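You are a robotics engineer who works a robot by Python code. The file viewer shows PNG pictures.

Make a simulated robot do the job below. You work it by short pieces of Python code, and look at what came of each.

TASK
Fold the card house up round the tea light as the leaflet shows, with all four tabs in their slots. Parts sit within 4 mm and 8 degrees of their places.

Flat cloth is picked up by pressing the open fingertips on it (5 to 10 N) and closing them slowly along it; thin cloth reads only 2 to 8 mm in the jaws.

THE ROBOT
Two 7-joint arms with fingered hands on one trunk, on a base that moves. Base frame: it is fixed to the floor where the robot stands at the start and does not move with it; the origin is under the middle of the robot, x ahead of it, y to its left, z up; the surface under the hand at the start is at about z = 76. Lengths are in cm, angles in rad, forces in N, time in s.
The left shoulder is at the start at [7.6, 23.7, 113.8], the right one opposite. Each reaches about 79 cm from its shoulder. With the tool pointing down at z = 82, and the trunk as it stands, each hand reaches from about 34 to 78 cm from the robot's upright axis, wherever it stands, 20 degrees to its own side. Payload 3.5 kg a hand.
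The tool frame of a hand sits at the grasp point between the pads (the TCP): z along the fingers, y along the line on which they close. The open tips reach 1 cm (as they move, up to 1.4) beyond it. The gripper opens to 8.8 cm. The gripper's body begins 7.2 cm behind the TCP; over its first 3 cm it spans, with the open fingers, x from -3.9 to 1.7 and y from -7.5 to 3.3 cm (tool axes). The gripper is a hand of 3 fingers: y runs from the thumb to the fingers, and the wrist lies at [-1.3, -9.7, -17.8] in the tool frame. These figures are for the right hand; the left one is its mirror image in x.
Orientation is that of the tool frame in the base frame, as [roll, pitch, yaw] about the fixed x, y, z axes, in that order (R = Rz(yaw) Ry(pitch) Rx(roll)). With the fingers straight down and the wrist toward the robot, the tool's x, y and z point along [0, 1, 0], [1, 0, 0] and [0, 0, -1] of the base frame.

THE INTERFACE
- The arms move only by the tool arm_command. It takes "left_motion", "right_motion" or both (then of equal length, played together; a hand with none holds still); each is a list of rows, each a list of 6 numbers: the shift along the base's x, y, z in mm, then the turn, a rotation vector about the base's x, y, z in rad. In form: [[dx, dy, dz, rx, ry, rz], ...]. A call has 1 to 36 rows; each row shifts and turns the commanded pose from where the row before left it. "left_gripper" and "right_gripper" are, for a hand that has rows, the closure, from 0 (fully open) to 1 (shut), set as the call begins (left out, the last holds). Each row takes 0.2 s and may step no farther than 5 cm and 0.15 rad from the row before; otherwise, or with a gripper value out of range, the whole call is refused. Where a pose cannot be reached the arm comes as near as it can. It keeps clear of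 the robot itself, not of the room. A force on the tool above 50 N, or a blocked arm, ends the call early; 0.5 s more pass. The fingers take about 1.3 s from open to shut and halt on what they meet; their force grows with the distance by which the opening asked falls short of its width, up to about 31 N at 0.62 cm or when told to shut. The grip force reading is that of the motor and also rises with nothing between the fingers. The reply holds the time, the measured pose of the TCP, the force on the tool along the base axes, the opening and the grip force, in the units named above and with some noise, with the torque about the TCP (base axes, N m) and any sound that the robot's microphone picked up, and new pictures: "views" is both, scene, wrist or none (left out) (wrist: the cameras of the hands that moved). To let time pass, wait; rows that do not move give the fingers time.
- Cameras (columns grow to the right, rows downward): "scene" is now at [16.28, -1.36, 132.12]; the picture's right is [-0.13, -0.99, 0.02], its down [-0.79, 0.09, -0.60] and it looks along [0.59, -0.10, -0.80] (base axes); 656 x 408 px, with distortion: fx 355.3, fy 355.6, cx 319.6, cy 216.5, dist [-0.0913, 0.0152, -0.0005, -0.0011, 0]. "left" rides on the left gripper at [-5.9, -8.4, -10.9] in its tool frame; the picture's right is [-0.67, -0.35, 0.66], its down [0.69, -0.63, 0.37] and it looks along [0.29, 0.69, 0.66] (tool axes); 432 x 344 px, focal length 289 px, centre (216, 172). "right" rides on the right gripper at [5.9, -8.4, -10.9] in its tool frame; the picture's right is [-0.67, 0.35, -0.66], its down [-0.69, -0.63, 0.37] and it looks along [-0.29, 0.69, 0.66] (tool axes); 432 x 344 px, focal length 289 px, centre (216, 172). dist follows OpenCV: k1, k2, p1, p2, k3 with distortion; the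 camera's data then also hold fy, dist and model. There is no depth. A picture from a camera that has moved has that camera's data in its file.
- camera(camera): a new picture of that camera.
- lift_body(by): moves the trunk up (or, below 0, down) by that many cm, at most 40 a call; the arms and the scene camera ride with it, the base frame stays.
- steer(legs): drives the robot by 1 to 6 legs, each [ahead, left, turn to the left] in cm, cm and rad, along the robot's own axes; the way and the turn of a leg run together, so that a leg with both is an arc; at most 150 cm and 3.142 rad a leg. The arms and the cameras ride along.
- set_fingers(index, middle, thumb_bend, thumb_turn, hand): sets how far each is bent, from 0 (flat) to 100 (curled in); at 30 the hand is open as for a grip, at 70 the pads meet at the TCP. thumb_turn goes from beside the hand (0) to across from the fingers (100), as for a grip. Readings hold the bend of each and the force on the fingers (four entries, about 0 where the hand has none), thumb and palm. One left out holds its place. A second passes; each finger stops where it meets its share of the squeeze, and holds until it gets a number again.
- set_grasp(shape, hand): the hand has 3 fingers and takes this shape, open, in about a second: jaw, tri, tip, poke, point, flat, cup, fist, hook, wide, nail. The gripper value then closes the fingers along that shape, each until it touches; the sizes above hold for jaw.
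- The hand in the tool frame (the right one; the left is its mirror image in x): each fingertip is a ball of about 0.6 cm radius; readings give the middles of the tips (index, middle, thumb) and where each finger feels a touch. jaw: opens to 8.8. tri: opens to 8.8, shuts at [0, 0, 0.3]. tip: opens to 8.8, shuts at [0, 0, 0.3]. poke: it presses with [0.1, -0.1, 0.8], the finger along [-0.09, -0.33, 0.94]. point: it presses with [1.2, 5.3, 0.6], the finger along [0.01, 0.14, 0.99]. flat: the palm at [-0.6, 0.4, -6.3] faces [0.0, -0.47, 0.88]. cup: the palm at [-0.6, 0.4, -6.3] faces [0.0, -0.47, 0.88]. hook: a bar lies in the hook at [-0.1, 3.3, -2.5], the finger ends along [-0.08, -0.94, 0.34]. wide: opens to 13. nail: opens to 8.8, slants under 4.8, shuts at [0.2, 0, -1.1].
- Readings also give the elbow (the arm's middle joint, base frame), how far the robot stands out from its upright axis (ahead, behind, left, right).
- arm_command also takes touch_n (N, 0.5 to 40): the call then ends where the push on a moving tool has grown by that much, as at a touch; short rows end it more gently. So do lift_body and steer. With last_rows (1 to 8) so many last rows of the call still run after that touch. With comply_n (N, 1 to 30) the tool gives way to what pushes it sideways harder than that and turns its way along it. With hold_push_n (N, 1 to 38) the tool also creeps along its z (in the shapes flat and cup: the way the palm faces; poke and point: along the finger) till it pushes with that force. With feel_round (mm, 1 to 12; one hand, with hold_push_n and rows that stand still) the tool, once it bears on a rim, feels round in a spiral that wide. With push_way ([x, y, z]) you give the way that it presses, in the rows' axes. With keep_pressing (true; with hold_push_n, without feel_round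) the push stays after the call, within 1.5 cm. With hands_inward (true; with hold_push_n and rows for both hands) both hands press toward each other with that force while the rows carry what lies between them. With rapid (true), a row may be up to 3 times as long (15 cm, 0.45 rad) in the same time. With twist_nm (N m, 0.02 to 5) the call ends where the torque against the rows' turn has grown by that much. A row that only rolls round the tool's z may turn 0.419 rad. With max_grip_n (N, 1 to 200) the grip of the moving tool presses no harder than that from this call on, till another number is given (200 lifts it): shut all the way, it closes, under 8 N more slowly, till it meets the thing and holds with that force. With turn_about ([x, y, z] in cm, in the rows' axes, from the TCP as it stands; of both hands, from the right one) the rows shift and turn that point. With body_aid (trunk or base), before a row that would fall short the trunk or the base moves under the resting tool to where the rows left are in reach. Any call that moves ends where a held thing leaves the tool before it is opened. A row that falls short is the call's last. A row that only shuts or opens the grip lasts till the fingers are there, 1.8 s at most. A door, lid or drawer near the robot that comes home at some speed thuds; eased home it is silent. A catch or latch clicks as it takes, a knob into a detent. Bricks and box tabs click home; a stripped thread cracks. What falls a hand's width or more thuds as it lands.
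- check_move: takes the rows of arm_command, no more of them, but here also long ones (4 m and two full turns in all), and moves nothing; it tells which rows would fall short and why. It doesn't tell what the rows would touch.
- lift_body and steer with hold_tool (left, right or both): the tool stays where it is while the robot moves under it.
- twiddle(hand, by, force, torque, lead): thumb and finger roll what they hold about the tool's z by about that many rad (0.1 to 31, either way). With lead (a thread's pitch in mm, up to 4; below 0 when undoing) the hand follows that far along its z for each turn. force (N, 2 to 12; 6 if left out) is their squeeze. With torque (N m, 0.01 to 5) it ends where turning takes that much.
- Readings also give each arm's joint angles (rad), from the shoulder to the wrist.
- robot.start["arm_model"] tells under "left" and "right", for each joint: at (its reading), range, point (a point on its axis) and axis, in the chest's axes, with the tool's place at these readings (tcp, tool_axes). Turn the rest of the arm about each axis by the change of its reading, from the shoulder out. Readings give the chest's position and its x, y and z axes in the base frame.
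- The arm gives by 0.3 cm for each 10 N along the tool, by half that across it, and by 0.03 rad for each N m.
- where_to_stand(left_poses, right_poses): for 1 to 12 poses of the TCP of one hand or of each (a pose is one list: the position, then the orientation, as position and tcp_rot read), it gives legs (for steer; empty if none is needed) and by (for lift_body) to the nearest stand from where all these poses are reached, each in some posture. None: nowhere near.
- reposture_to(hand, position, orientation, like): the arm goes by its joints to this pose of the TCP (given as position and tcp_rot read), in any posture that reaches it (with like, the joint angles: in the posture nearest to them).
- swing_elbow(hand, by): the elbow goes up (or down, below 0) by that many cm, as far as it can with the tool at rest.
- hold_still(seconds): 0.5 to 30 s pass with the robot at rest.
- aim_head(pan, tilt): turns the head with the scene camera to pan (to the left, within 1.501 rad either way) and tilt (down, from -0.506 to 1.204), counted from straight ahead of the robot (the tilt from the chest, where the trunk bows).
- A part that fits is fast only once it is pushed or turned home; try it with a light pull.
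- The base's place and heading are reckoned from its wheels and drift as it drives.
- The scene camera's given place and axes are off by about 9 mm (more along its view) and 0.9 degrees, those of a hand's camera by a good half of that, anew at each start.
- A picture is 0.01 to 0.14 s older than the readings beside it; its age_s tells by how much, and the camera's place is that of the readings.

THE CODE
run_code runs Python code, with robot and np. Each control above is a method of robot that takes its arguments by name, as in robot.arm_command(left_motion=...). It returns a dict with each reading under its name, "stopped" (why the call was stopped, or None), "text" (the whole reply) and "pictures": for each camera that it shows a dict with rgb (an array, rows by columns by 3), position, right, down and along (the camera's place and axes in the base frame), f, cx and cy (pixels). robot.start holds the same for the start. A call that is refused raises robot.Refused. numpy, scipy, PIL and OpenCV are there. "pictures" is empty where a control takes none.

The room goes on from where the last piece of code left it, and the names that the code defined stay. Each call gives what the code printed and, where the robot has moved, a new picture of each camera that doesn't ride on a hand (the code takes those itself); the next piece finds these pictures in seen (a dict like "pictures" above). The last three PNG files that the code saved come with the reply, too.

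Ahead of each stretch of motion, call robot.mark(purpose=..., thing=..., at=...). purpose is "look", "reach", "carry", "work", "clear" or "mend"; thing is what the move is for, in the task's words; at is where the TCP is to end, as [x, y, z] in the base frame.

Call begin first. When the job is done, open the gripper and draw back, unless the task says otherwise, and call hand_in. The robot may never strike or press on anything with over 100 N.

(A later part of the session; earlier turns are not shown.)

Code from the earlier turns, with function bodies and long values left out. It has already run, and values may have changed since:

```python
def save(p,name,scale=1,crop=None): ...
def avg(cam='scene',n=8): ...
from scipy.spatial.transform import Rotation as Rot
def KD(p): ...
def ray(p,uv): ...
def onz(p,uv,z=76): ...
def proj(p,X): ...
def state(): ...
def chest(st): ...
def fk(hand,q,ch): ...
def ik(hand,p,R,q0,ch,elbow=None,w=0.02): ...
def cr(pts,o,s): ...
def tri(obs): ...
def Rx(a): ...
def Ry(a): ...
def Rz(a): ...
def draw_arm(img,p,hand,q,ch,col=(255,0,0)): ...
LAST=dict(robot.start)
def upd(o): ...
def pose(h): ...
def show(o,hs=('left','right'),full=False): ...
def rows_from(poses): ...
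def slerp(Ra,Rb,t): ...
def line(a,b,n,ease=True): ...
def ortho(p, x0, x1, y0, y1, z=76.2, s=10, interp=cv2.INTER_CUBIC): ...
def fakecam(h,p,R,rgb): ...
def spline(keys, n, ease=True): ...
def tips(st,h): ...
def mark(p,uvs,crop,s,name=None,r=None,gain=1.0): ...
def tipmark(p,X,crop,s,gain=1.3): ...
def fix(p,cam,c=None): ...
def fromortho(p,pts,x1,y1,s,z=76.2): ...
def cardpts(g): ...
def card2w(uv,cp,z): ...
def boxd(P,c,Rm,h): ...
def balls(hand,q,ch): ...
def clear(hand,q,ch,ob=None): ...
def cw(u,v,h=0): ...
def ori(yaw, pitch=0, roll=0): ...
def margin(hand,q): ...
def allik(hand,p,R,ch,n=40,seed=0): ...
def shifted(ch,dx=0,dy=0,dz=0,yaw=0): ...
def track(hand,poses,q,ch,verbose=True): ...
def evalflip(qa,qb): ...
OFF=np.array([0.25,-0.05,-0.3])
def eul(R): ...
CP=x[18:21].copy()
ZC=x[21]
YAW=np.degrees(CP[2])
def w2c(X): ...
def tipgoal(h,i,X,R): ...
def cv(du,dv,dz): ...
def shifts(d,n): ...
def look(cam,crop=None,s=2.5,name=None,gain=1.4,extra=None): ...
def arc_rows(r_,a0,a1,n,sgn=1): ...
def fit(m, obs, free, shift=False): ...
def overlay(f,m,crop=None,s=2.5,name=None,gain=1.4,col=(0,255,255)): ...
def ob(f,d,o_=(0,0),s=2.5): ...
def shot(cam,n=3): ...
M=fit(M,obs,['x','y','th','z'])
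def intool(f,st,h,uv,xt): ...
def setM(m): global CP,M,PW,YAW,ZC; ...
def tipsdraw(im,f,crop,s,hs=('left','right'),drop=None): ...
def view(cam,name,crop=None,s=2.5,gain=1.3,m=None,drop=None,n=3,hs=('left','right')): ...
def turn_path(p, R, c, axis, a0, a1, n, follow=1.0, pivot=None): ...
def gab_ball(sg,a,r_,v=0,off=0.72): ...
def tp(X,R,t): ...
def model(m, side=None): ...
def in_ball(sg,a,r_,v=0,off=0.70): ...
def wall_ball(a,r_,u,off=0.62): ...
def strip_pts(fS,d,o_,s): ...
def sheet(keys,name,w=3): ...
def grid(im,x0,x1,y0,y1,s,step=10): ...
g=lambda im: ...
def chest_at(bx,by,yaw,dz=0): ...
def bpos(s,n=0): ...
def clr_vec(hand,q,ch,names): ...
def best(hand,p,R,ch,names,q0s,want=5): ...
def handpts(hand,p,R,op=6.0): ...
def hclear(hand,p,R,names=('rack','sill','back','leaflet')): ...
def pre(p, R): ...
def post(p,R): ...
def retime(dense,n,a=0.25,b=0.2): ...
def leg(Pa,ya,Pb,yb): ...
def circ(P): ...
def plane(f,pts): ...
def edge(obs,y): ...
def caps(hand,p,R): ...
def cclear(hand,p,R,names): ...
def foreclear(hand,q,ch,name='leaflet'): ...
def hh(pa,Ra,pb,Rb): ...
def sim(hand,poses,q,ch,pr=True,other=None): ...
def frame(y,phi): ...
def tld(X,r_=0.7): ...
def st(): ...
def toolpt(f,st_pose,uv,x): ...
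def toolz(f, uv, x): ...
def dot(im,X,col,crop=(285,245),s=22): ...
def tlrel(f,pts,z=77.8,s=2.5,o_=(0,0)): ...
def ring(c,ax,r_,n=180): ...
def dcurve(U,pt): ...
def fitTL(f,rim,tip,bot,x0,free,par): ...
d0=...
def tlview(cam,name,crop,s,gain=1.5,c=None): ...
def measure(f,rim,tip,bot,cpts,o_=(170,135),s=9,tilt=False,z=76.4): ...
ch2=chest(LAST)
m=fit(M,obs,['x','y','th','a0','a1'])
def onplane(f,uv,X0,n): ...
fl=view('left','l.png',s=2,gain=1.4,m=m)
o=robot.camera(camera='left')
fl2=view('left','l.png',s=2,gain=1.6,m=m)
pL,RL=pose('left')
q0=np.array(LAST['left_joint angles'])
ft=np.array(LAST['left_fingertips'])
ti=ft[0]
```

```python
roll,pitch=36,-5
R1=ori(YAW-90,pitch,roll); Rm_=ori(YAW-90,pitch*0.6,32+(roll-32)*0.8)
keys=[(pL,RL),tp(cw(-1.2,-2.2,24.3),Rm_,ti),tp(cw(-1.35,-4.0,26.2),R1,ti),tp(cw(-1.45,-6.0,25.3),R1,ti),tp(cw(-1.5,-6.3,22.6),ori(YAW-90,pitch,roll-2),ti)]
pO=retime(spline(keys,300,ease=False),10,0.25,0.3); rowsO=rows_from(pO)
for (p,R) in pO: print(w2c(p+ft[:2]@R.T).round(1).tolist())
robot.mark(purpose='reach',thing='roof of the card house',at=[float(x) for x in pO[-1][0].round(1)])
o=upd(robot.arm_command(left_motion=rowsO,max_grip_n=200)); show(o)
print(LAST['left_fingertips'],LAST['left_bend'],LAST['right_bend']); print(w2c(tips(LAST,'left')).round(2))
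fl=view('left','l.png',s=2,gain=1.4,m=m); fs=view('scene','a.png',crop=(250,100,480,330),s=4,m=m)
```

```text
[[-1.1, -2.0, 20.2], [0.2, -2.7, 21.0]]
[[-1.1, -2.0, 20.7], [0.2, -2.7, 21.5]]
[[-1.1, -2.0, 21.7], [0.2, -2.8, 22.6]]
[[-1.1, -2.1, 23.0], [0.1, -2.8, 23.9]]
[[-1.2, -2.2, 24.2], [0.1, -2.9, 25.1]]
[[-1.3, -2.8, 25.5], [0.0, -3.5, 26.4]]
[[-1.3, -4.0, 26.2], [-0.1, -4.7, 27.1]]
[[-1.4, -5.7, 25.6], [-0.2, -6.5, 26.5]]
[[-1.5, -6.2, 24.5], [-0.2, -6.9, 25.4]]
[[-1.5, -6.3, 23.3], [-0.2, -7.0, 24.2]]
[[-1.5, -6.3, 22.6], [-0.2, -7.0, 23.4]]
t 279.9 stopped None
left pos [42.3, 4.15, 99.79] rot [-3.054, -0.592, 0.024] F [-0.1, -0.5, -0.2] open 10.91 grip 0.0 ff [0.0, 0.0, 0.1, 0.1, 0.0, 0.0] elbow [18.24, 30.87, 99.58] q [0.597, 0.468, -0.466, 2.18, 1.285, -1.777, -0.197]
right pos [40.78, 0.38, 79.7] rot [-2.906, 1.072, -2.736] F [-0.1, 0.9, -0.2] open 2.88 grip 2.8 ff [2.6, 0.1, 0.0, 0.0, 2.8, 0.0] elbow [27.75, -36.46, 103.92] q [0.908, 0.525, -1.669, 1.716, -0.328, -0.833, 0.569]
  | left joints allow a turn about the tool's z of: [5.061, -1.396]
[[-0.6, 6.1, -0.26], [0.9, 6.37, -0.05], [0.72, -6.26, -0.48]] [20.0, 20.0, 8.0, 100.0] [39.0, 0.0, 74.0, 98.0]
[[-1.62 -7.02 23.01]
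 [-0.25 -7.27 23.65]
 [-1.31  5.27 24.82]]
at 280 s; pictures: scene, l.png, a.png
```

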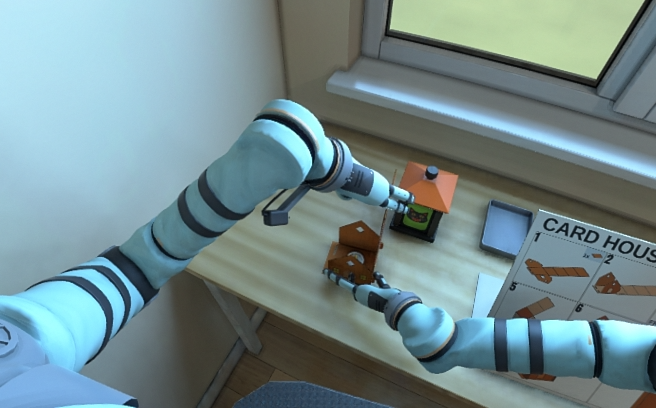

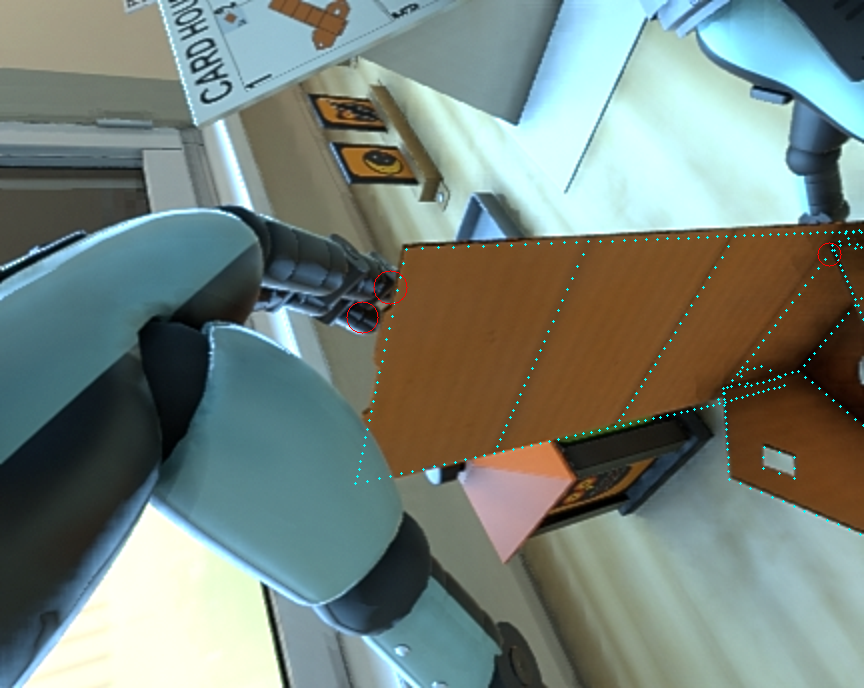

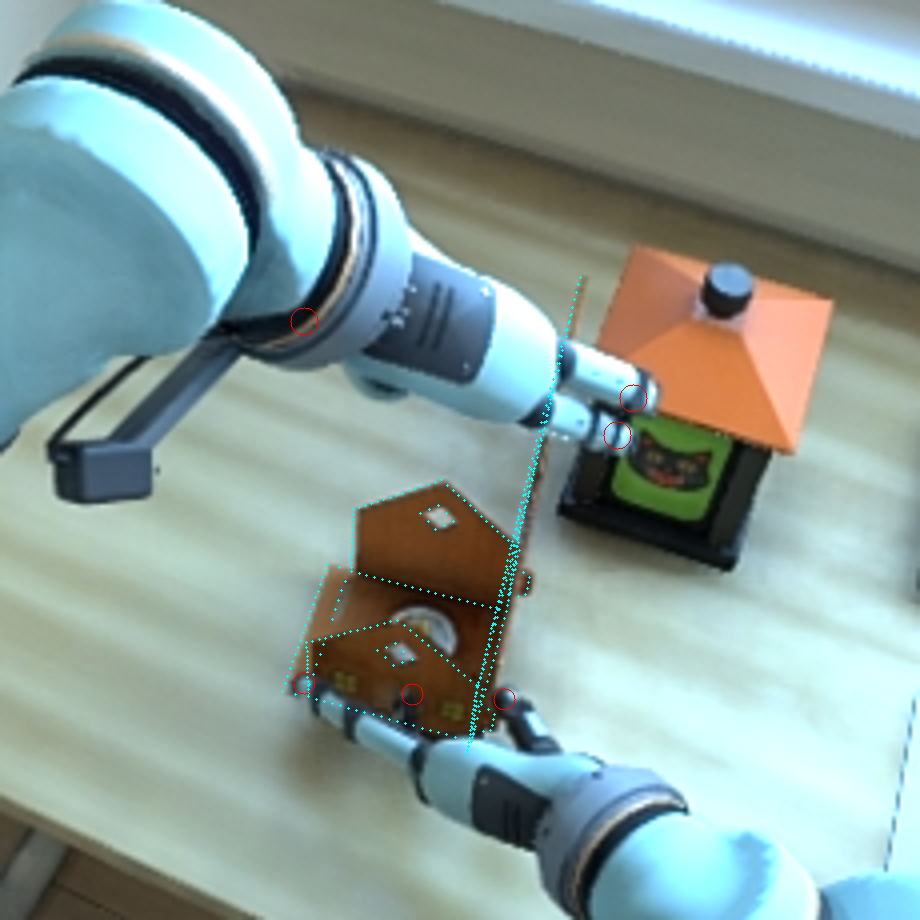

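```python
M=dict(M); M.update(x=43.47,y=5.2,th=1.4,a0=90.8,a1=-1.8)
try: setM(M)
except TypeError: setM()
print(CP,YAW,ZC)
ft=np.array(LAST['left_fingertips']); pL,RL=pose('left'); q0=np.array(LAST['left_joint angles'])
def chain(t1,t2,t3,B=(-4.28,6.07)):
    dd=lambda t:np.array([np.sin(np.radians(t)),np.cos(np.radians(t))])
    B=np.array(B); C=B+6.25*dd(t1); D=C+6.25*dd(t2); d=dd(t3); return C,D,d,np.array([-d[1],d[0]])
def wrap_pose(t1,t2,t3,s,pitch,roll,ui=-1.4,off=0.66):
    C,D,d,n=chain(t1,t2,t3); R=ori(YAW-90,pitch,roll)
    T=(ft[:2]@R.T)@Rz(YAW)           # tip offsets in card axes
    nn=T[:,1:]@n; w=np.exp(-nn/0.12); w/=w.sum()
    vh=D+d*(s-(w@T[:,1:])@d)+n*(off-nn.min())
    return cw(ui-T[0,0],vh[0],vh[1]),R
def st1(l):
    a1=-1+46*l; e=min(max(a1,0),33)/33; return wrap_pose(a1,a1+18*e,a1+25*e,3.6-0.3*l,-5+5*l,34-13*l,ui=-1.5+0.1*l)
def st2(l):
    a2=18+72*l; a3=7+6*min(1,l*4); return wrap_pose(45,45+a2,45+a2+a3,3.3+0.1*l,2*l,21-11*l)
keys=[(pL,RL)]+[st1(l) for l in np.linspace(0.02,1,12)]
keys[1]=(keys[1][0]+cv(0,-0.6,0.1),keys[1][1])
p1=retime(spline(keys,400,ease=False),16,0.3,0.25); rows1=rows_from(p1)
for (p,R) in p1: print(w2c(p+ft@R.T).round(1).tolist())
q,r=sim('left',p1,q0,ch2,pr=False); print(r,fk('left',q,ch2)[2][3].round(0))
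p2=[st2(l) for l in np.linspace(0,1,10)]
q,r=sim('left',p2,q,ch2,pr=False); print(r,fk('left',q,ch2)[2][3].round(0),q.round(2))
for (p,R) in p2: print(w2c(p+ft@R.T).round(1).tolist(),hh(*pose('right'),p,R),cclear('left',p,R,['wall','table']))
```

```text
[43.47   5.2    0.024] 1.4 76.22
[[-1.5, -7.1, 23.0], [-0.2, -7.4, 23.7], [-1.2, 5.2, 24.8]]
[[-1.5, -6.8, 22.7], [-0.2, -7.0, 23.4], [-1.2, 5.5, 24.6]]
[[-1.5, -6.1, 22.4], [-0.1, -6.4, 23.0], [-1.1, 6.2, 24.2]]
[[-1.5, -5.2, 22.2], [-0.1, -5.4, 22.8], [-1.1, 7.1, 23.9]]
[[-1.5, -3.9, 22.1], [-0.1, -4.1, 22.7], [-1.0, 8.4, 23.9]]
[[-1.5, -2.5, 22.0], [-0.1, -2.7, 22.6], [-1.0, 9.8, 23.7]]
[[-1.5, -1.1, 21.8], [-0.1, -1.3, 22.4], [-0.9, 11.3, 23.4]]
[[-1.5, 0.3, 21.4], [-0.1, 0.0, 22.0], [-0.8, 12.6, 22.9]]
[[-1.5, 1.6, 20.9], [-0.0, 1.3, 21.5], [-0.7, 13.9, 22.3]]
[[-1.5, 2.8, 20.4], [-0.0, 2.6, 20.9], [-0.7, 15.2, 21.7]]
[[-1.4, 4.0, 19.6], [-0.0, 3.8, 20.1], [-0.6, 16.4, 20.8]]
[[-1.4, 5.1, 18.8], [0.0, 4.9, 19.3], [-0.5, 17.5, 20.0]]
[[-1.4, 6.2, 17.9], [0.0, 5.9, 18.4], [-0.5, 18.5, 19.0]]
[[-1.4, 7.1, 17.0], [0.0, 6.8, 17.4], [-0.4, 19.5, 17.9]]
[[-1.4, 7.8, 16.1], [0.1, 7.6, 16.5], [-0.3, 20.2, 16.9]]
[[-1.4, 8.3, 15.5], [0.1, 8.1, 15.8], [-0.3, 20.7, 16.2]]
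[[-1.4, 8.6, 15.1], [0.1, 8.3, 15.4], [-0.2, 20.9, 15.8]]
(np.float64(0.0), np.float64(0.34), np.float64(32.0), np.float64(1.0)) [ 11.  38. 100.]
(np.float64(0.0), np.float64(0.63), np.float64(43.6), np.float64(1.0)) [12. 33. 97.] [ 0.37  0.51 -0.23  1.49  1.68 -1.62 -0.95]
[[-1.4, 8.6, 15.1], [0.1, 8.3, 15.4], [-0.2, 20.9, 15.8]] (19.9, 'knuck', 'knuck') {'wall': (7.4, 'wrist'), 'table': (20.2, 'knuck')}
[[-1.4, 9.2, 13.7], [0.1, 8.9, 14.0], [-0.2, 21.6, 14.3]] (19.7, 'knuck', 'knuck') {'wall': (6.6, 'wrist'), 'table': (18.8, 'knuck')}
[[-1.4, 9.6, 12.3], [0.1, 9.4, 12.5], [-0.2, 22.0, 12.8]] (19.3, 'knuck', 'knuck') {'wall': (6.1, 'wrist'), 'table': (17.4, 'knuck')}
[[-1.4, 9.8, 10.9], [0.1, 9.6, 11.1], [-0.2, 22.2, 11.3]] (18.8, 'knuck', 'knuck') {'wall': (5.8, 'wrist'), 'table': (16.0, 'knuck')}
[[-1.4, 9.8, 9.5], [0.1, 9.6, 9.7], [-0.1, 22.2, 9.9]] (18.3, 'knuck', 'knuck') {'wall': (5.6, 'wrist'), 'table': (14.6, 'knuck')}
[[-1.4, 9.7, 8.1], [0.1, 9.4, 8.3], [-0.1, 22.0, 8.5]] (17.6, 'knuck', 'knuck') {'wall': (5.7, 'wrist'), 'table': (13.3, 'knuck')}
[[-1.4, 9.3, 6.8], [0.1, 9.0, 7.0], [-0.1, 21.7, 7.1]] (17.0, 'knuck', 'knuck') {'wall': (5.9, 'wrist'), 'table': (11.9, 'knuck')}
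[[-1.4, 8.8, 5.6], [0.1, 8.5, 5.8], [-0.1, 21.1, 5.8]] (16.2, 'knuck', 'knuck') {'wall': (6.3, 'wrist'), 'table': (10.7, 'knuck')}
[[-1.4, 8.1, 4.5], [0.1, 7.8, 4.6], [-0.1, 20.4, 4.6]] (15.4, 'knuck', 'knuck') {'wall': (6.9, 'wrist'), 'table': (9.6, 'knuck')}
[[-1.4, 7.2, 3.5], [0.1, 6.9, 3.6], [-0.1, 19.5, 3.5]] (14.5, 'knuck', 'knuck') {'wall': (7.7, 'wrist'), 'table': (8.6, 'knuck')}
at 280 s; pictures: none, as the robot has not moved
```

```python
def mk(pm,rm,r2,yw=0):
    def st1(l):
        a1=-1+46*l; e=min(max(a1,0),33)/33; return wrap_pose(a1,a1+18*e,a1+25*e,3.6-0.3*l,-5+(pm+5)*l,34+(rm-34)*l,ui=-1.5+0.1*l)
    def st2(l):
        a2=18+72*l; a3=7+6*min(1,l*4); k=l*l*(3-2*l); return wrap_pose(45,45+a2,45+a2+a3,3.3+0.1*l,pm+(0-pm)*l*l,rm+(r2-rm)*k)
    return st1,st2
for pm,rm,r2 in((0,21,10),(-15,21,10),(-15,34,12),(-25,34,12),(-25,25,12),(0,40,15),(-15,42,15),(-25,42,15)):
    st1,st2=mk(pm,rm,r2)
    P=[st1(l) for l in np.linspace(0,1,14)]+[st2(l) for l in np.linspace(0,1,12)]
    q1,r1=sim('left',P[:14],q0,ch2,pr=False); q2,r2_=sim('left',P[14:],q1,ch2,pr=False)
    print(pm,rm,r2,np.round(r1,2),fk('left',q1,ch2)[2][3].round(0),np.round(r2_,2),fk('left',q2,ch2)[2][3].round(0))
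```

```text
0 21 10 [ 0.    0.33 33.3   1.  ] [ 11.  38. 100.] [ 0.    0.63 43.    1.  ] [12. 33. 97.]
-15 21 10 [ 0.    0.33 33.3  -0.  ] [ 13.  39. 101.] [ 0.    0.49 41.3  -0.  ] [12. 34. 97.]
-15 34 12 [ 0.   0.3 33.3  1.2] [ 8. 38. 99.] [ 0.    0.35 42.    1.3 ] [11. 34. 97.]
-25 34 12 [ 0.    0.27 33.3   0.9 ] [ 11.  38. 100.] [ 0.    0.29 38.9   1.  ] [11. 34. 97.]
-25 25 12 [ 0.    0.31 33.3   0.1 ] [ 14.  38. 102.] [ 0.    0.38 38.3   0.1 ] [11. 34. 97.]
0 40 15 [ 0.    0.31 33.3   2.4 ] [ 5. 36. 97.] [ 0.    0.48 43.    3.  ] [10. 34. 97.]
-15 42 15 [ 0.    0.26 33.3   1.9 ] [ 5. 37. 97.] [ 0.    0.29 42.3   1.9 ] [11. 35. 97.]
-25 42 15 [ 0.    0.22 33.3   1.7 ] [ 8. 37. 98.] [ 0.    0.22 39.3   1.2 ] [11. 35. 97.]
at 280 s; pictures: none, as the robot has not moved
```

```python
print(LAST['stands out'],LAST['left_elbow'])
def wrap_pose(t1,t2,t3,s,pitch,roll,ui=-1.4,off=0.66,yw=0):
    C,D,d,n=chain(t1,t2,t3); R=ori(YAW-90+yw,pitch,roll)
    T=(ft[:2]@R.T)@Rz(YAW)
    nn=T[:,1:]@n; w=np.exp(-nn/0.12); w/=w.sum()
    vh=D+d*(s-(w@T[:,1:])@d)+n*(off-nn.min())
    return cw(ui-T[0,0],vh[0],vh[1]),R
def mk(pm,rm,r2,yw=0):
    def st1(l):
        a1=-1+46*l; e=min(max(a1,0),33)/33; return wrap_pose(a1,a1+18*e,a1+25*e,3.6-0.3*l,-5+(pm+5)*l,34+(rm-34)*l,ui=-1.5+0.1*l,yw=yw*l)
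    def st2(l):
        a2=18+72*l; a3=7+6*min(1,l*4); k=l*l*(3-2*l); return wrap_pose(45,45+a2,45+a2+a3,3.3+0.1*l,pm+(0-pm)*l*l,rm+(r2-rm)*k,yw=yw*(1-l*l))
    return st1,st2
def test(st1,st2,q):
    P=[st1(l) for l in np.linspace(0,1,14)]+[st2(l) for l in np.linspace(0,1,12)]
    q1,r1=sim('left',P[:14],q,ch2,pr=False); q2,r2_=sim('left',P[14:],q1,ch2,pr=False)
    return np.round(r1,2),fk('left',q1,ch2)[2][3].round(0),np.round(r2_,2),fk('left',q2,ch2)[2][3].round(0),q2.round(2)
for a in((0,30,10,-20),(0,30,10,-35),(0,40,12,-25),(-10,35,12,-30),(0,30,10,15)): print(a,*test(*mk(*a),q0))
e0=fk('left',q0,ch2)[2][3]
for de in ([1,-4,-2],[2,-7,-3]):
    qs,e=ik('left',pL-OFF,RL,q0,ch2,elbow=e0+de,w=0.2); qs,e=ik('left',pL-OFF,RL,qs,ch2)
    print('swung',fk('left',qs,ch2)[2][3].round(1),qs.round(2),round(e,2)); print(*test(*mk(0,25,10,0),qs))
```

```text
[45.7, 24.4, 41.6, 39.9] [18.24, 30.87, 99.58]
(0, 30, 10, -20) [ 0.    0.33 33.3   1.3 ] [ 13.  37. 100.] [ 0.   0.8 43.   1.4] [12. 34. 97.] [ 0.37  0.53 -0.27  1.52  1.66 -1.61 -0.91]
(0, 30, 10, -35) [ 0.    0.33 33.3   1.5 ] [ 17.  36. 102.] [ 0.    0.72 43.    1.8 ] [12. 34. 97.] [ 0.37  0.54 -0.27  1.52  1.66 -1.6  -0.91]
(0, 40, 12, -25) [ 0.    0.33 33.3   1.9 ] [11. 36. 99.] [ 0.   0.8 43.   2.2] [11. 34. 97.] [ 0.35  0.54 -0.27  1.54  1.63 -1.57 -0.94]
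(-10, 35, 12, -30) [ 0.    0.33 33.3   1.1 ] [ 13.  37. 100.] [ 0.    0.71 43.    1.3 ] [11. 34. 97.] [ 0.35  0.53 -0.26  1.54  1.63 -1.58 -0.94]
(0, 30, 10, 15) [ 0.   0.3 33.3  2.2] [ 5. 36. 97.] [ 0.    0.39 43.    3.  ] [12. 34. 97.] [ 0.37  0.54 -0.27  1.52  1.66 -1.6  -0.91]
swung [17.3 27.4 97.3] [ 0.55  0.33 -0.37  2.17  1.3  -1.92 -0.24] 0.0
[ 0.    0.34 33.3   4.7 ] [10. 34. 97.] [ 0.    0.59 43.    4.7 ] [12. 31. 95.] [ 0.35  0.4  -0.11  1.51  1.6  -1.78 -0.9 ]
swung [16.5 24.9 96.1] [ 0.52  0.24 -0.31  2.17  1.29 -2.01 -0.28] 0.0
[ 0.    0.34 33.3   7.  ] [10. 32. 95.] [ 0.    0.59 43.    6.  ] [11. 28. 95.] [ 0.34  0.32 -0.02  1.51  1.56 -1.88 -0.9 ]
at 280 s; pictures: none, as the robot has not moved
```

```python
robot.mark(purpose='reach',thing='roof of the card house',at=[float(x) for x in pL.round(1)])
o=upd(robot.swing_elbow(hand='left',by=-3)); show(o,('left',))
pL,RL=pose('left'); q0=np.array(LAST['left_joint angles']); ft=np.array(LAST['left_fingertips'])
print(w2c(tips(LAST,'left')).round(2))
st1,st2=mk(0,25,10,0); print(*test(st1,st2,q0))
keys=[(pL,RL)]+[st1(l) for l in np.linspace(0.02,1,12)]
keys[1]=(keys[1][0]+cv(0,-0.6,0.1),keys[1][1])
p1=retime(spline(keys,400,ease=False),16,0.3,0.25); rows1=rows_from(p1)
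print(robot.check_move(left_motion=rows1+rows_from([st2(l) for l in np.linspace(0,1,10)]))['text'])
```

```text
t 280.6 stopped None
left pos [42.3, 4.13, 99.81] rot [-3.054, -0.592, 0.024] F [0.3, -1.0, 0.9] open 10.9 grip 0.1 ff [0.0, 0.1, 0.1, 0.0, 0.0, 0.1] elbow [16.93, 26.66, 96.81] q [0.531, 0.305, -0.354, 2.176, 1.29, -1.944, -0.26]
[[-1.54 -7.14 23.03]
 [-0.17 -7.39 23.67]
 [-1.17  5.15 24.84]]
[ 0.    0.34 33.3   5.4 ] [10. 33. 96.] [ 0.    0.59 43.    5.4 ] [11. 30. 95.] [ 0.35  0.37 -0.08  1.51  1.58 -1.81 -0.9 ]
every row is in reach
left fingertips at the last pose, as now bent (base frame): [[41.8, 12.5, 79.7], [43.4, 12.2, 79.7], [42.8, 24.8, 80.2]]
at 281 s; pictures: scene
```

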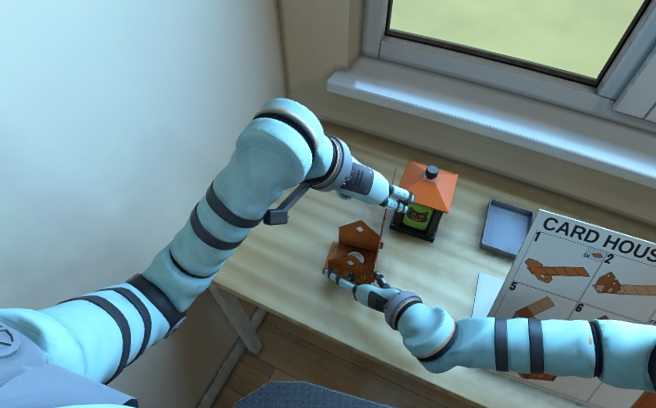

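```python
robot.mark(purpose='work',thing='first roof half',at=[float(x) for x in p1[-1][0].round(1)])
o=upd(robot.arm_command(left_motion=rows1)); show(o)
print(LAST['left_fingertips'],LAST['left_bend'],LAST['right_bend']); print(w2c(tips(LAST,'left')).round(2))
m=dict(M); m.update(a0=90.5,a1=44.5,a2=18,a3=7)
fl=view('left','l.png',s=2,gain=1.4,m=m); fs=view('scene','a.png',crop=(230,130,430,310),s=4.5,m=m); fr=view('right','r.png',s=2,gain=1.5,m=m)
```

```text
t 284.3 stopped None
left pos [42.28, 20.13, 91.19] rot [3.14, -0.438, 0.026] F [-0.3, -0.2, -0.2] open 11.08 grip 0.3 ff [0.4, 0.0, 0.0, 0.0, 0.1, 0.0] elbow [9.61, 33.85, 96.45] q [0.286, 0.499, 0.002, 1.929, 1.669, -1.819, -0.78]
right pos [40.87, 0.44, 79.56] rot [-2.906, 1.072, -2.736] F [0.5, 0.4, 0.3] open 2.87 grip 2.9 ff [2.6, 0.1, 0.0, 0.0, 2.8, 0.0] elbow [27.77, -36.4, 103.74] q [0.909, 0.527, -1.669, 1.719, -0.325, -0.834, 0.567]
  | left joints allow a turn about the tool's z of: [4.538, -1.222]
[[-0.65, 6.18, -0.47], [0.9, 6.37, -0.05], [0.79, -6.26, -0.47]] [19.0, 20.0, 5.0, 100.0] [39.0, 0.0, 74.0, 98.0]
[[-1.61  8.77 15.13]
 [-0.03  8.59 15.41]
 [-0.31 21.22 15.72]]
at 285 s; pictures: scene, l.png, a.png, r.png
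```

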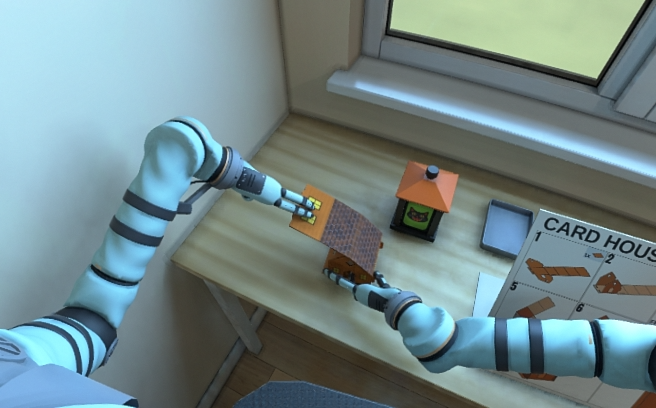

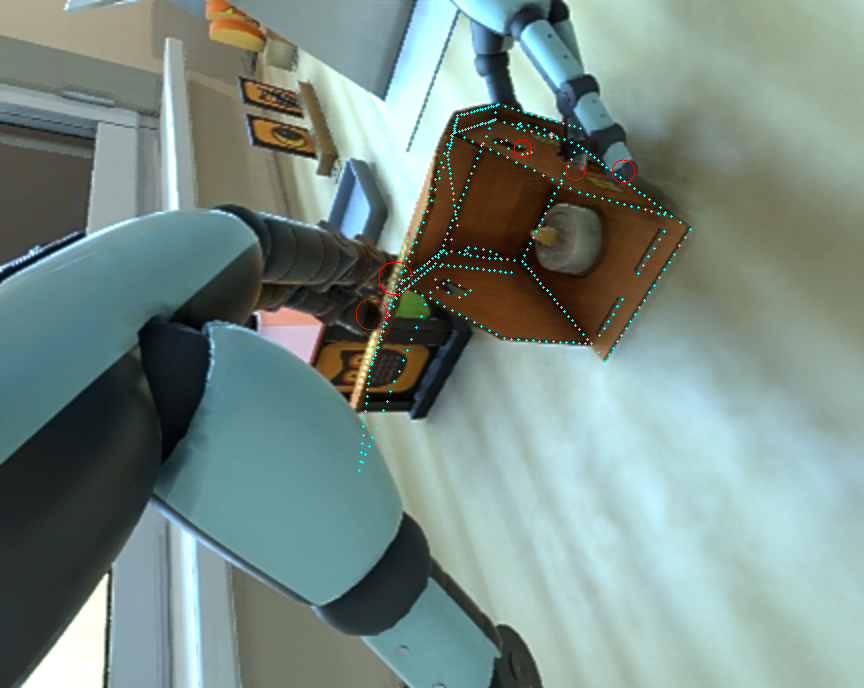

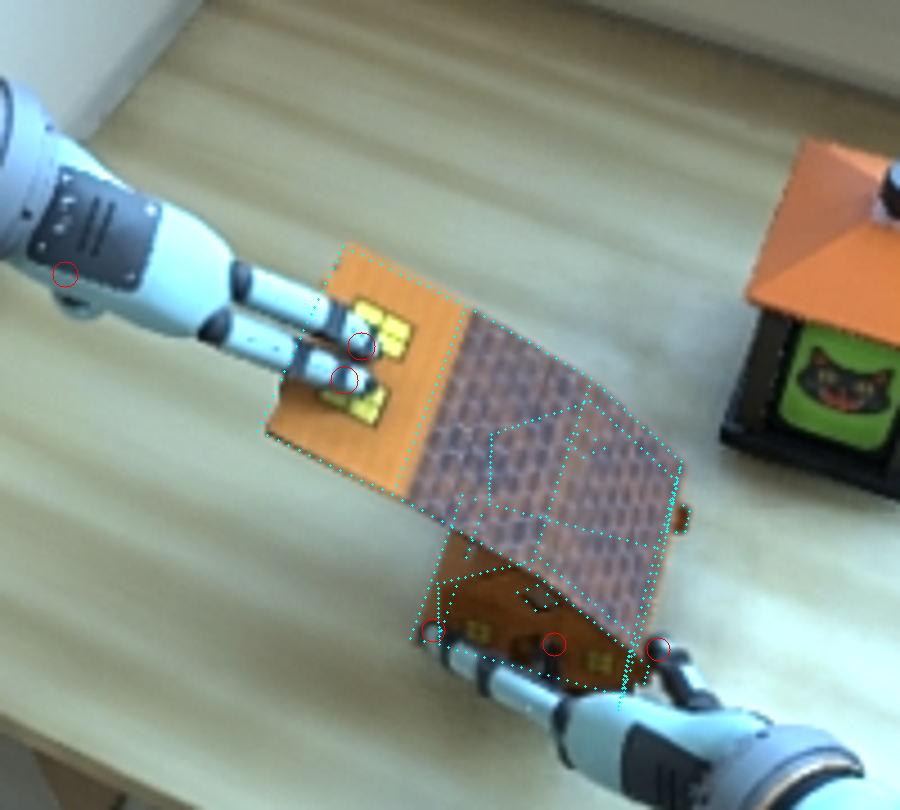

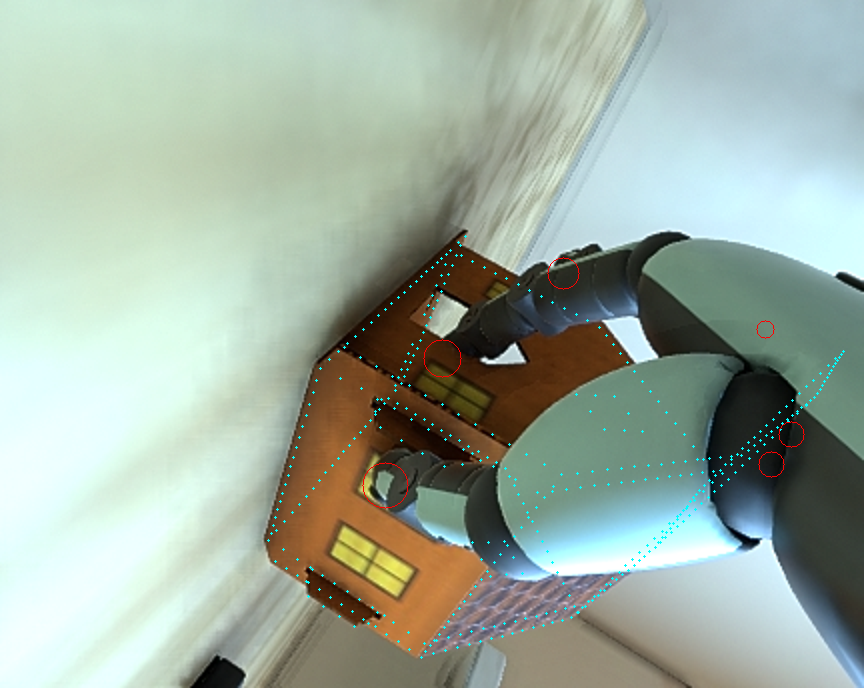

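```python
mark(fl,[],(190,35,360,200),6,'l.png',gain=2.2)
mark(fs,[],(280,175,395,295),8,'a.png',gain=1.5)
print(LAST['chest position'],LAST['chest axes'])
```

```text
[-1.76, -4.88, 121.67] [[0.9956, 0.0576, -0.0736], [-0.0578, 0.9983, -0.0006], [0.0734, 0.0048, 0.9973]]
at 285 s; pictures: l.png, a.png
```

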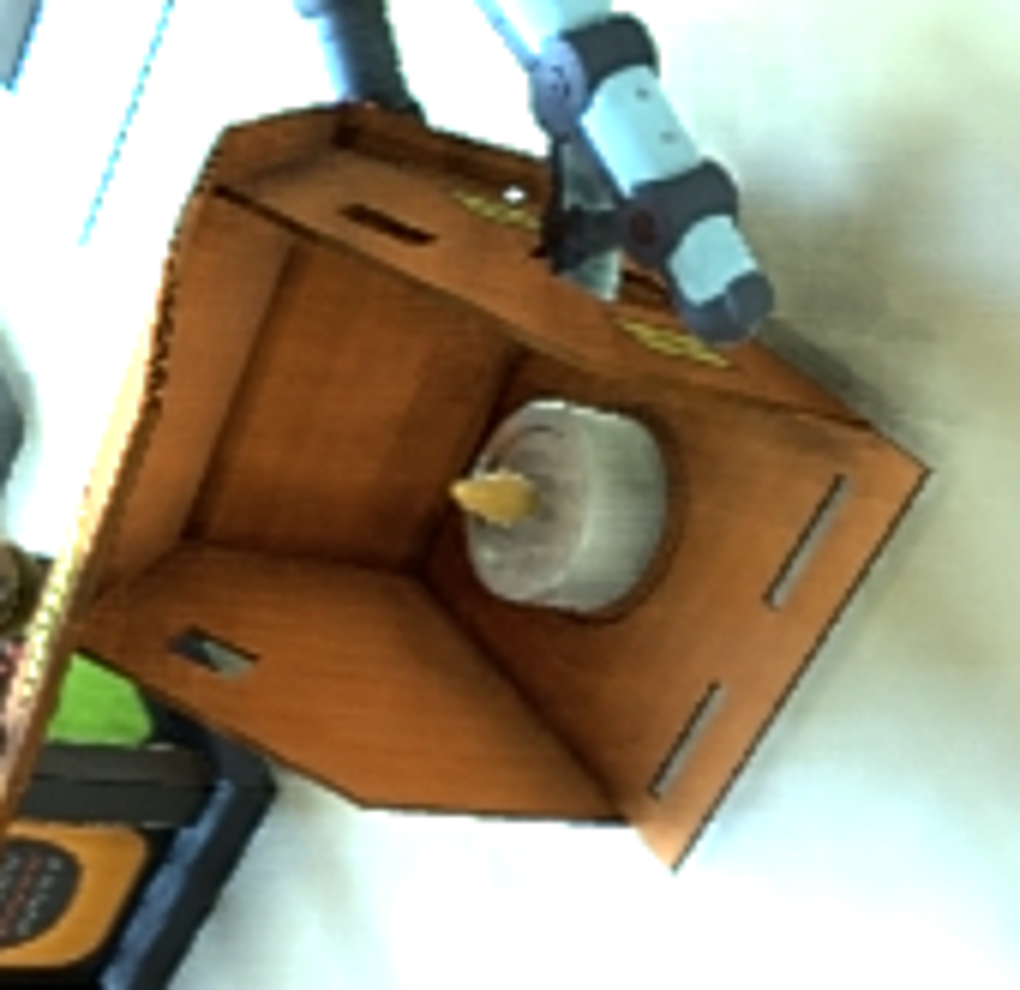

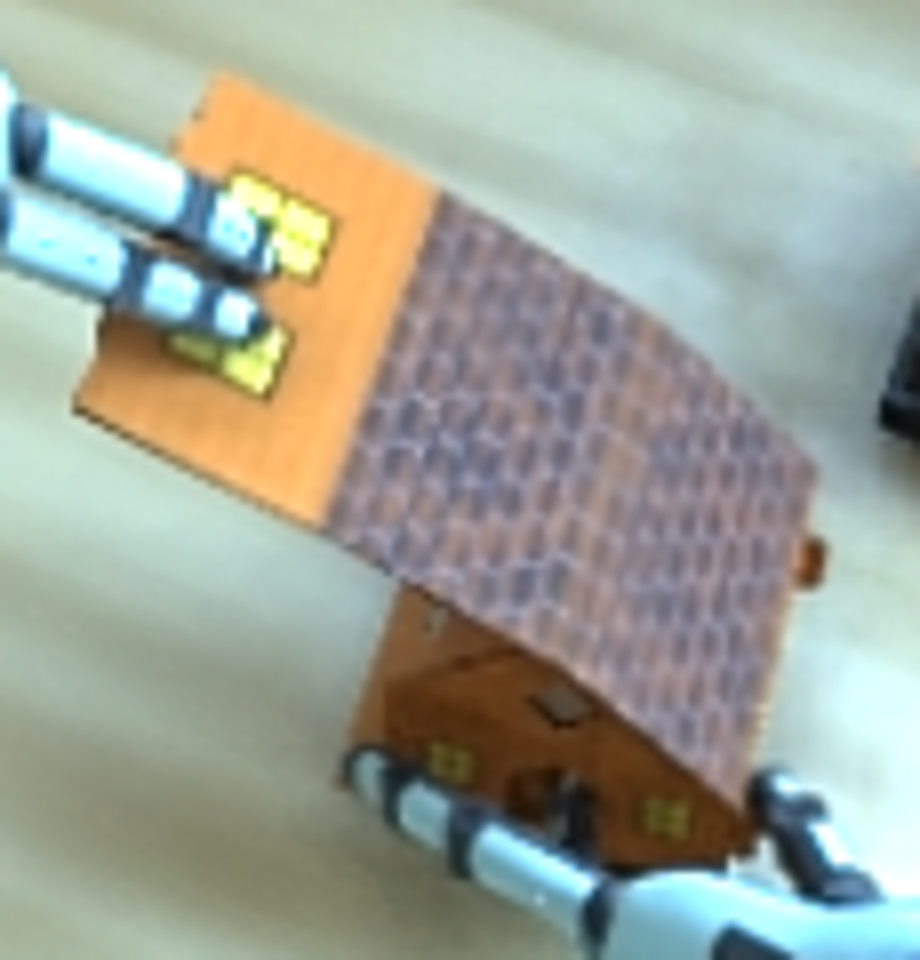

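```python
obsL=ob(fl,{'fln':(932,470),'flf':(675,872),'feL':(360,805),'hfL':(625,818),'hnL':(868,425),'nt':(215,190),'c2n':(228,130),'c1n':(348,103),'Fn1':(845,478),'Fn0':(774,605),'Ff0':(720,685),'Ff1':(655,795),'hfR':(420,572)},(190,35),6)
mL=fit(m,obsL,['x','y','z','th','a1'])
print(d0)
def c_of(mm,X): return (np.array(X)-[mm['x'],mm['y'],mm['z']])@Rz(mm['th'])
def w_of(mm,c): return np.array(c,float)@Rz(mm['th']).T+[mm['x'],mm['y'],mm['z']]
obsS=ob(fs,{'ef':(220,70),'en':(72,410),'c3f':(447,190),'c3n':(325,532),'c2f':(652,312),'c1f':(820,470),'c1n':(740,822),'neL':(388,688),'fln':(335,782)},(280,175),8)
mS=fit(m,obsS,['x','y','th','a1','a2','a3'])
dl=ray(fl,cr([(727,298)],(190,35),6))[0]; ds=ray(fs,cr([(372,767)],(280,175),8))[0]
a0_=c_of(mL,fl['position']); da=dl@Rz(mL['th']); b0_=c_of(mS,fs['position']); db=ds@Rz(mS['th'])
t=np.linalg.lstsq(np.c_[da,-db],b0_-a0_,rcond=None)[0]; print('middle tip',(a0_+t[0]*da).round(2),(b0_+t[1]*db).round(2), w2c(tips(LAST,'right')).round(2))
```

```text
{'x': 43.42, 'y': 5.24, 'z': 76.43, 'th': 1.88, 'a1': 45.21} res [-0.8 -0.  -0.8 -0.   1.  -0.   1.   0.4 -0.1  1.2  0.2 -1.3 -0.2  0.5 -0.4 -0.5  0.6 -0.1 -0.6  0.   0.4 -0.2 -0.  -0.2 -0.1  0.3]
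{'x': np.float64(34.372889127887866), 'y': np.float64(15.866489100486804), 'z': 76.03, 'a': 0, 'b': 0, 'h': np.float64(1.7514060067789066), 'r': np.float64(1.757669941787339), 'rb': np.float64(1.7764387049458616), 'ft': np.float64(3.4680500817752753)}
{'x': 43.25, 'y': 4.89, 'th': 2.22, 'a1': 45.04, 'a2': 12.81, 'a3': 8.79} res [ 0.6  0.7  0.7  0.  -0.4 -0.4 -0.8 -0.6  0.6  1.4 -0.2 -0.2 -1.  -1.8  0.1  0.5  0.5  0.8]
middle tip [-5.39  4.34  4.16] [-5.27  4.32  4.21] [[-3.45 -0.89  2.15]
 [-5.29  4.04  3.91]
 [-2.7  -5.25  2.81]]
at 285 s; pictures: none, as the robot has not moved
```

```python
d=fitTL(fl,cr([(470,560),(478,470),(510,420),(540,402),(495,597)],(190,35),6),cr([(450,490)],(190,35),6)[0],cr([(667,490),(660,540),(632,585),(652,432),(595,611)],(190,35),6),np.array([43.4,5.2]),['x','y'],dict(d0,z=mL['z'],a=0,b=0))
print('tea light in card',c_of(mL,[d['x'],d['y'],mL['z']]).round(2))
Pc=onz(fl,cr([(682,490),(672,545),(640,600),(595,622),(560,617),(675,440)],(190,35),6),mL['z']); print(np.round([np.hypot(*c_of(mL,x)[:2]) for x in Pc],2))
pR,RR=pose('right'); qR=np.array(LAST['right_joint angles']); ch2=chest(LAST)
A=pR+RR@np.array([0.79,3.68,-0.24]); B=pR+RR@np.array([0.42,0.03,-0.1]); ax=(A-B)/np.linalg.norm(A-B); print(w2c([A,B]).round(2))
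ftR=np.array(LAST['right_fingertips'])
def rollR(deg):
    Q=Rot.from_rotvec(-ax*np.radians(deg)).as_matrix(); return A+Q@(pR-A),Q@RR
for dg in (0,5,7,9):
    p,R=rollR(dg); C=caps('right',p,R)
    print(dg,w2c(p+ftR@R.T).round(2).tolist(),[(n,round(c[2]-r_-76.03,1)) for n,c,r_ in C],cclear('right',p,R,['leaflet']),sim('right',[(p,R)],qR,ch2,pr=False)[1])
```

```text
{'x': 43.575, 'y': 5.023} 0.69
tea light in card [ 0.14 -0.22  0.  ]
[1.85 1.84 1.93 2.01 2.19 1.96]
[[-3.91 -1.26  2.35]
 [-3.   -4.75  3.01]]
0 [[-3.45, -0.89, 2.15], [-5.29, 4.04, 3.91], [-2.7, -5.25, 2.81]] [('wrist', np.float64(9.0)), ('flange', np.float64(6.9)), ('base', np.float64(5.8)), ('knuck', np.float64(5.3)), ('cam', np.float64(2.3)), ('brk', np.float64(6.4))] {'leaflet': (6.2, 'cam')} (np.float64(0.0), np.float64(0.8), np.float64(5.2), np.float64(48.5))
5 [[-3.44, -0.88, 2.2], [-5.51, 3.98, 3.9], [-2.68, -5.25, 2.82]] [('wrist', np.float64(7.7)), ('flange', np.float64(6.0)), ('base', np.float64(5.2)), ('knuck', np.float64(4.8)), ('cam', np.float64(1.1)), ('brk', np.float64(5.2))] {'leaflet': (5.8, 'cam')} (np.float64(0.0), np.float64(0.82), np.float64(5.1), np.float64(49.0))
7 [[-3.44, -0.88, 2.22], [-5.59, 3.96, 3.89], [-2.67, -5.24, 2.83]] [('wrist', np.float64(7.1)), ('flange', np.float64(5.6)), ('base', np.float64(4.9)), ('knuck', np.float64(4.6)), ('cam', np.float64(0.6)), ('brk', np.float64(4.7))] {'leaflet': (5.7, 'cam')} (np.float64(0.0), np.float64(0.83), np.float64(5.1), np.float64(49.2))
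9 [[-3.44, -0.87, 2.24], [-5.68, 3.94, 3.88], [-2.66, -5.24, 2.84]] [('wrist', np.float64(6.5)), ('flange', np.float64(5.2)), ('base', np.float64(4.6)), ('knuck', np.float64(4.3)), ('cam', np.float64(0.2)), ('brk', np.float64(4.3))] {'leaflet': (5.6, 'cam')} (np.float64(0.0), np.float64(0.85), np.float64(5.0), np.float64(49.4))
at 285 s; pictures: none, as the robot has not moved
```

```python
PR=[rollR(6.5*s_) for s_ in (0,0.12,0.35,0.65,0.88,1)]
robot.mark(purpose='work',thing='side wall of the card house',at=[float(x) for x in PR[-1][0].round(1)])
o=upd(robot.arm_command(right_motion=rows_from(PR),touch_n=6)); show(o)
print(LAST['right_bend'],o.get('right_touch')); print(w2c(tips(LAST,'right')).round(2), w2c(tips(LAST,'left')).round(2))
fl_old=fl; fs_old=fs
fl=view('left','l.png',crop=(190,35,360,200),s=6,gain=2.2,m=mL); fs=view('scene','a.png',crop=(280,175,420,335),s=6,m=mS); fr=view('right','r.png',s=2,gain=1.5,m=m)
```

```text
t 286.1 stopped None
left pos [42.29, 20.12, 91.2] rot [-3.137, -0.442, 0.024] F [-0.5, -0.7, 1.0] open 11.29 grip 0.2 ff [0.3, 0.0, 0.0, 0.0, 0.0, 0.1] elbow [9.61, 33.85, 96.45] q [0.286, 0.501, 0.002, 1.929, 1.669, -1.82, -0.778]
right pos [40.84, 0.4, 79.55] rot [-2.871, 1.18, -2.681] F [-0.3, 0.4, 0.3] open 2.87 grip 3.2 ff [2.7, 0.0, 0.1, 0.1, 2.8, 0.0] elbow [26.29, -36.81, 102.31] q [0.845, 0.524, -1.651, 1.684, -0.536, -0.826, 0.618]
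  | right joints allow a turn about the tool's z of: [1.92, -1.92]
[39.0, 0.0, 74.0, 98.0] [[0.8, 3.77, -0.37], None, [0.5, 0.0, -0.09]]
[[-3.45 -0.91  2.18]
 [-5.59  3.92  3.87]
 [-2.67 -5.28  2.79]] [[-1.62  8.57 15.1 ]
 [-0.01  8.57 15.38]
 [-0.41 21.2  15.89]]
at 287 s; pictures: scene, l.png, a.png, r.png
```

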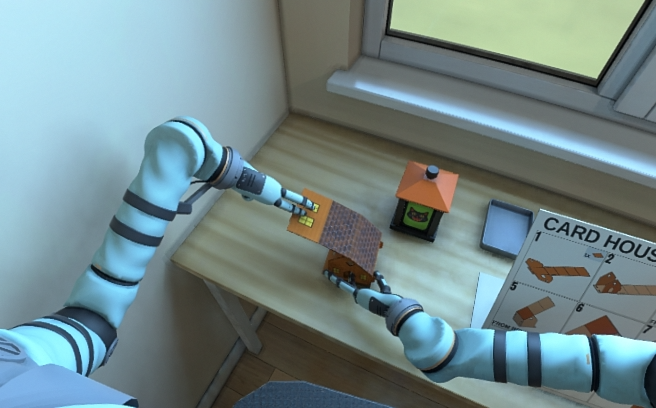

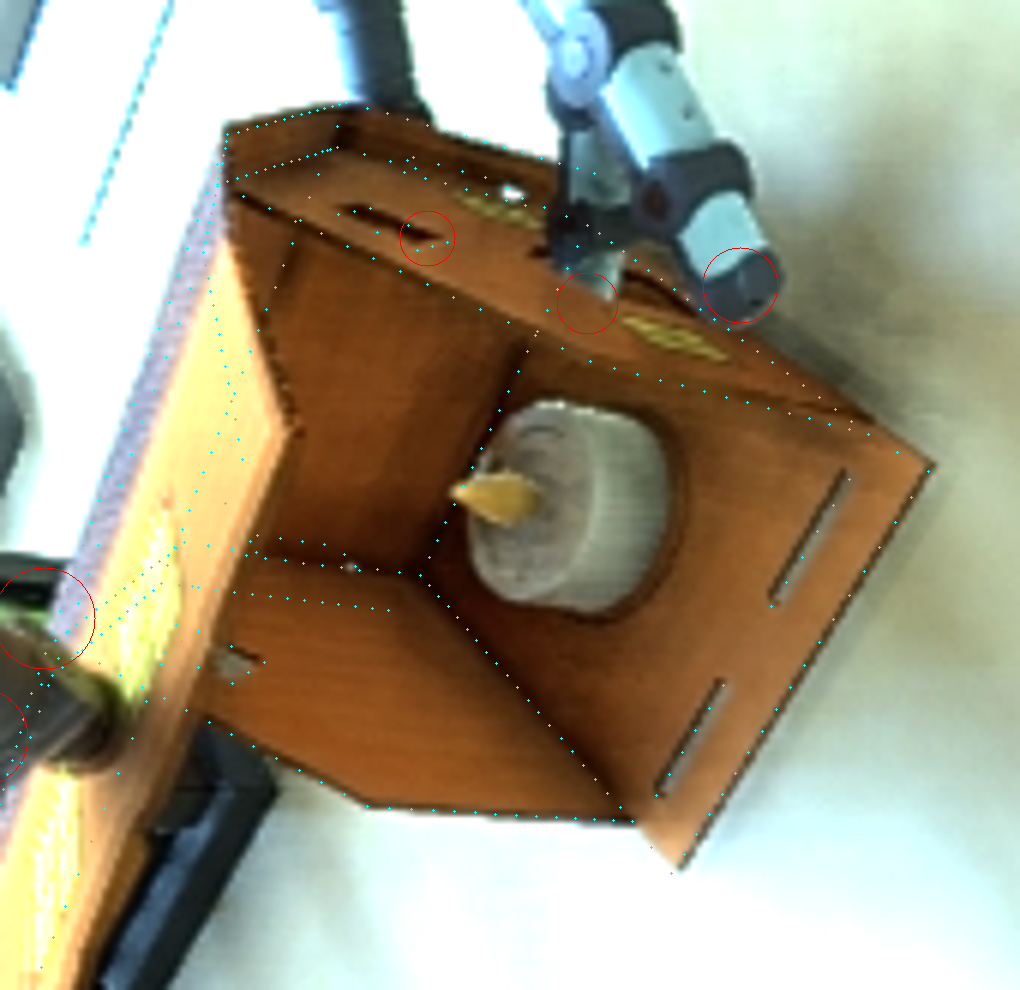

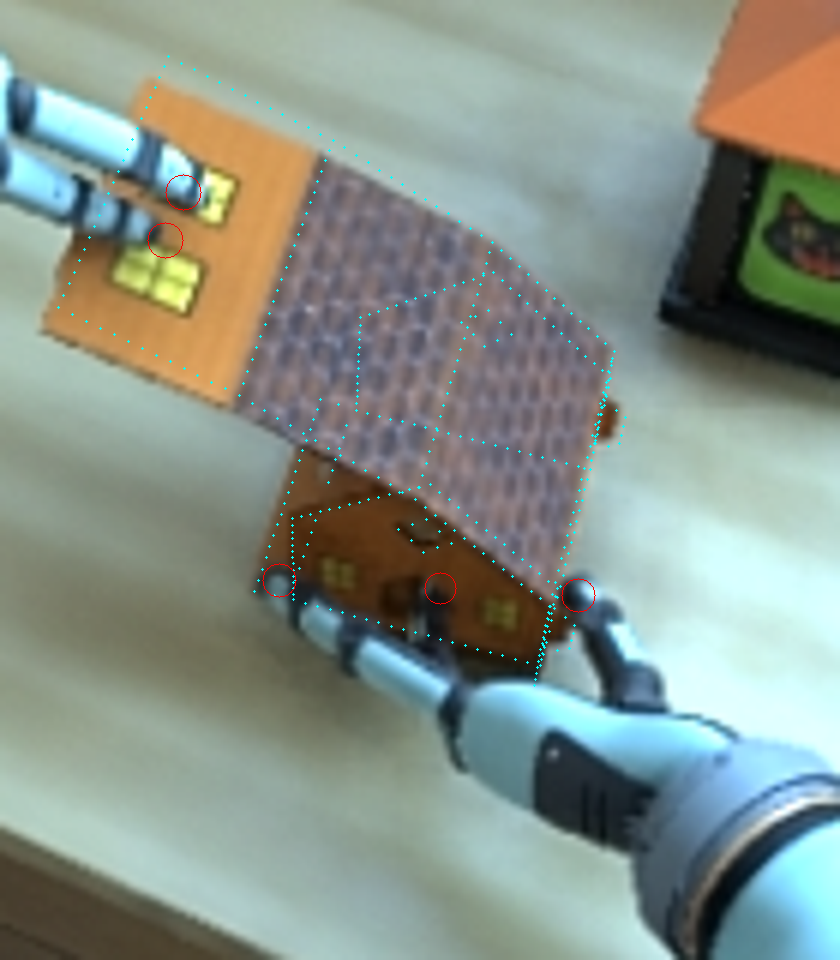

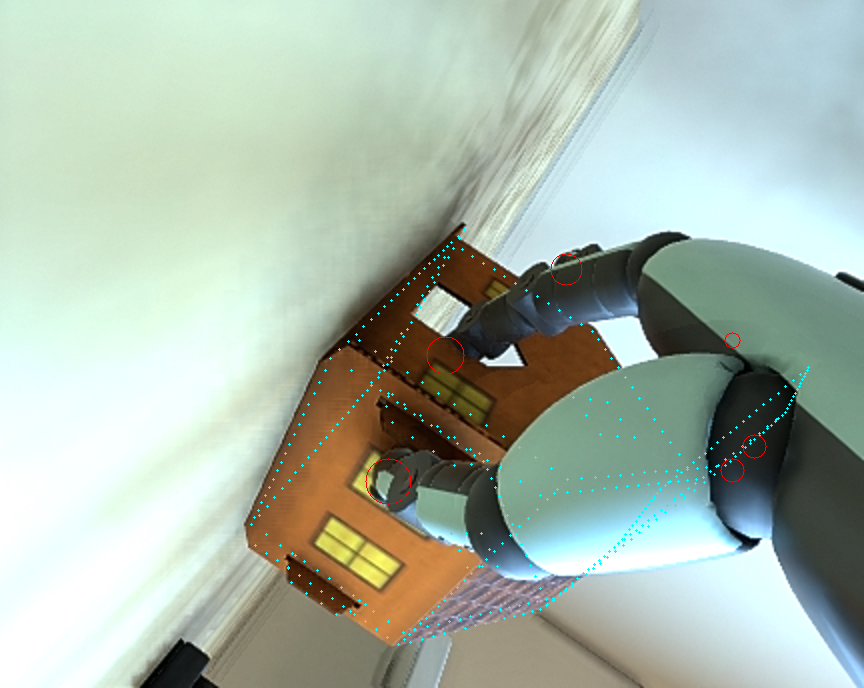

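```python
print(LAST['left_bend'],LAST['left_fingertips'],LAST.get('left_touch'))
fl=view('left','l.png',s=2.2,gain=1.7,m=m); mark(fs,[],(250,160,370,260),8,'a.png',gain=1.3)
mark(fl_old,[],(0,0,432,344),2.2,'b.png',gain=1.7)
```

```text
[18.0, 20.0, 4.0, 100.0] [[-0.67, 6.37, -0.48], [0.9, 6.37, -0.05], [0.75, -6.26, -0.62]] [[-1.03, 6.24, -0.13], None, None]
at 287 s; pictures: l.png, a.png, b.png
```

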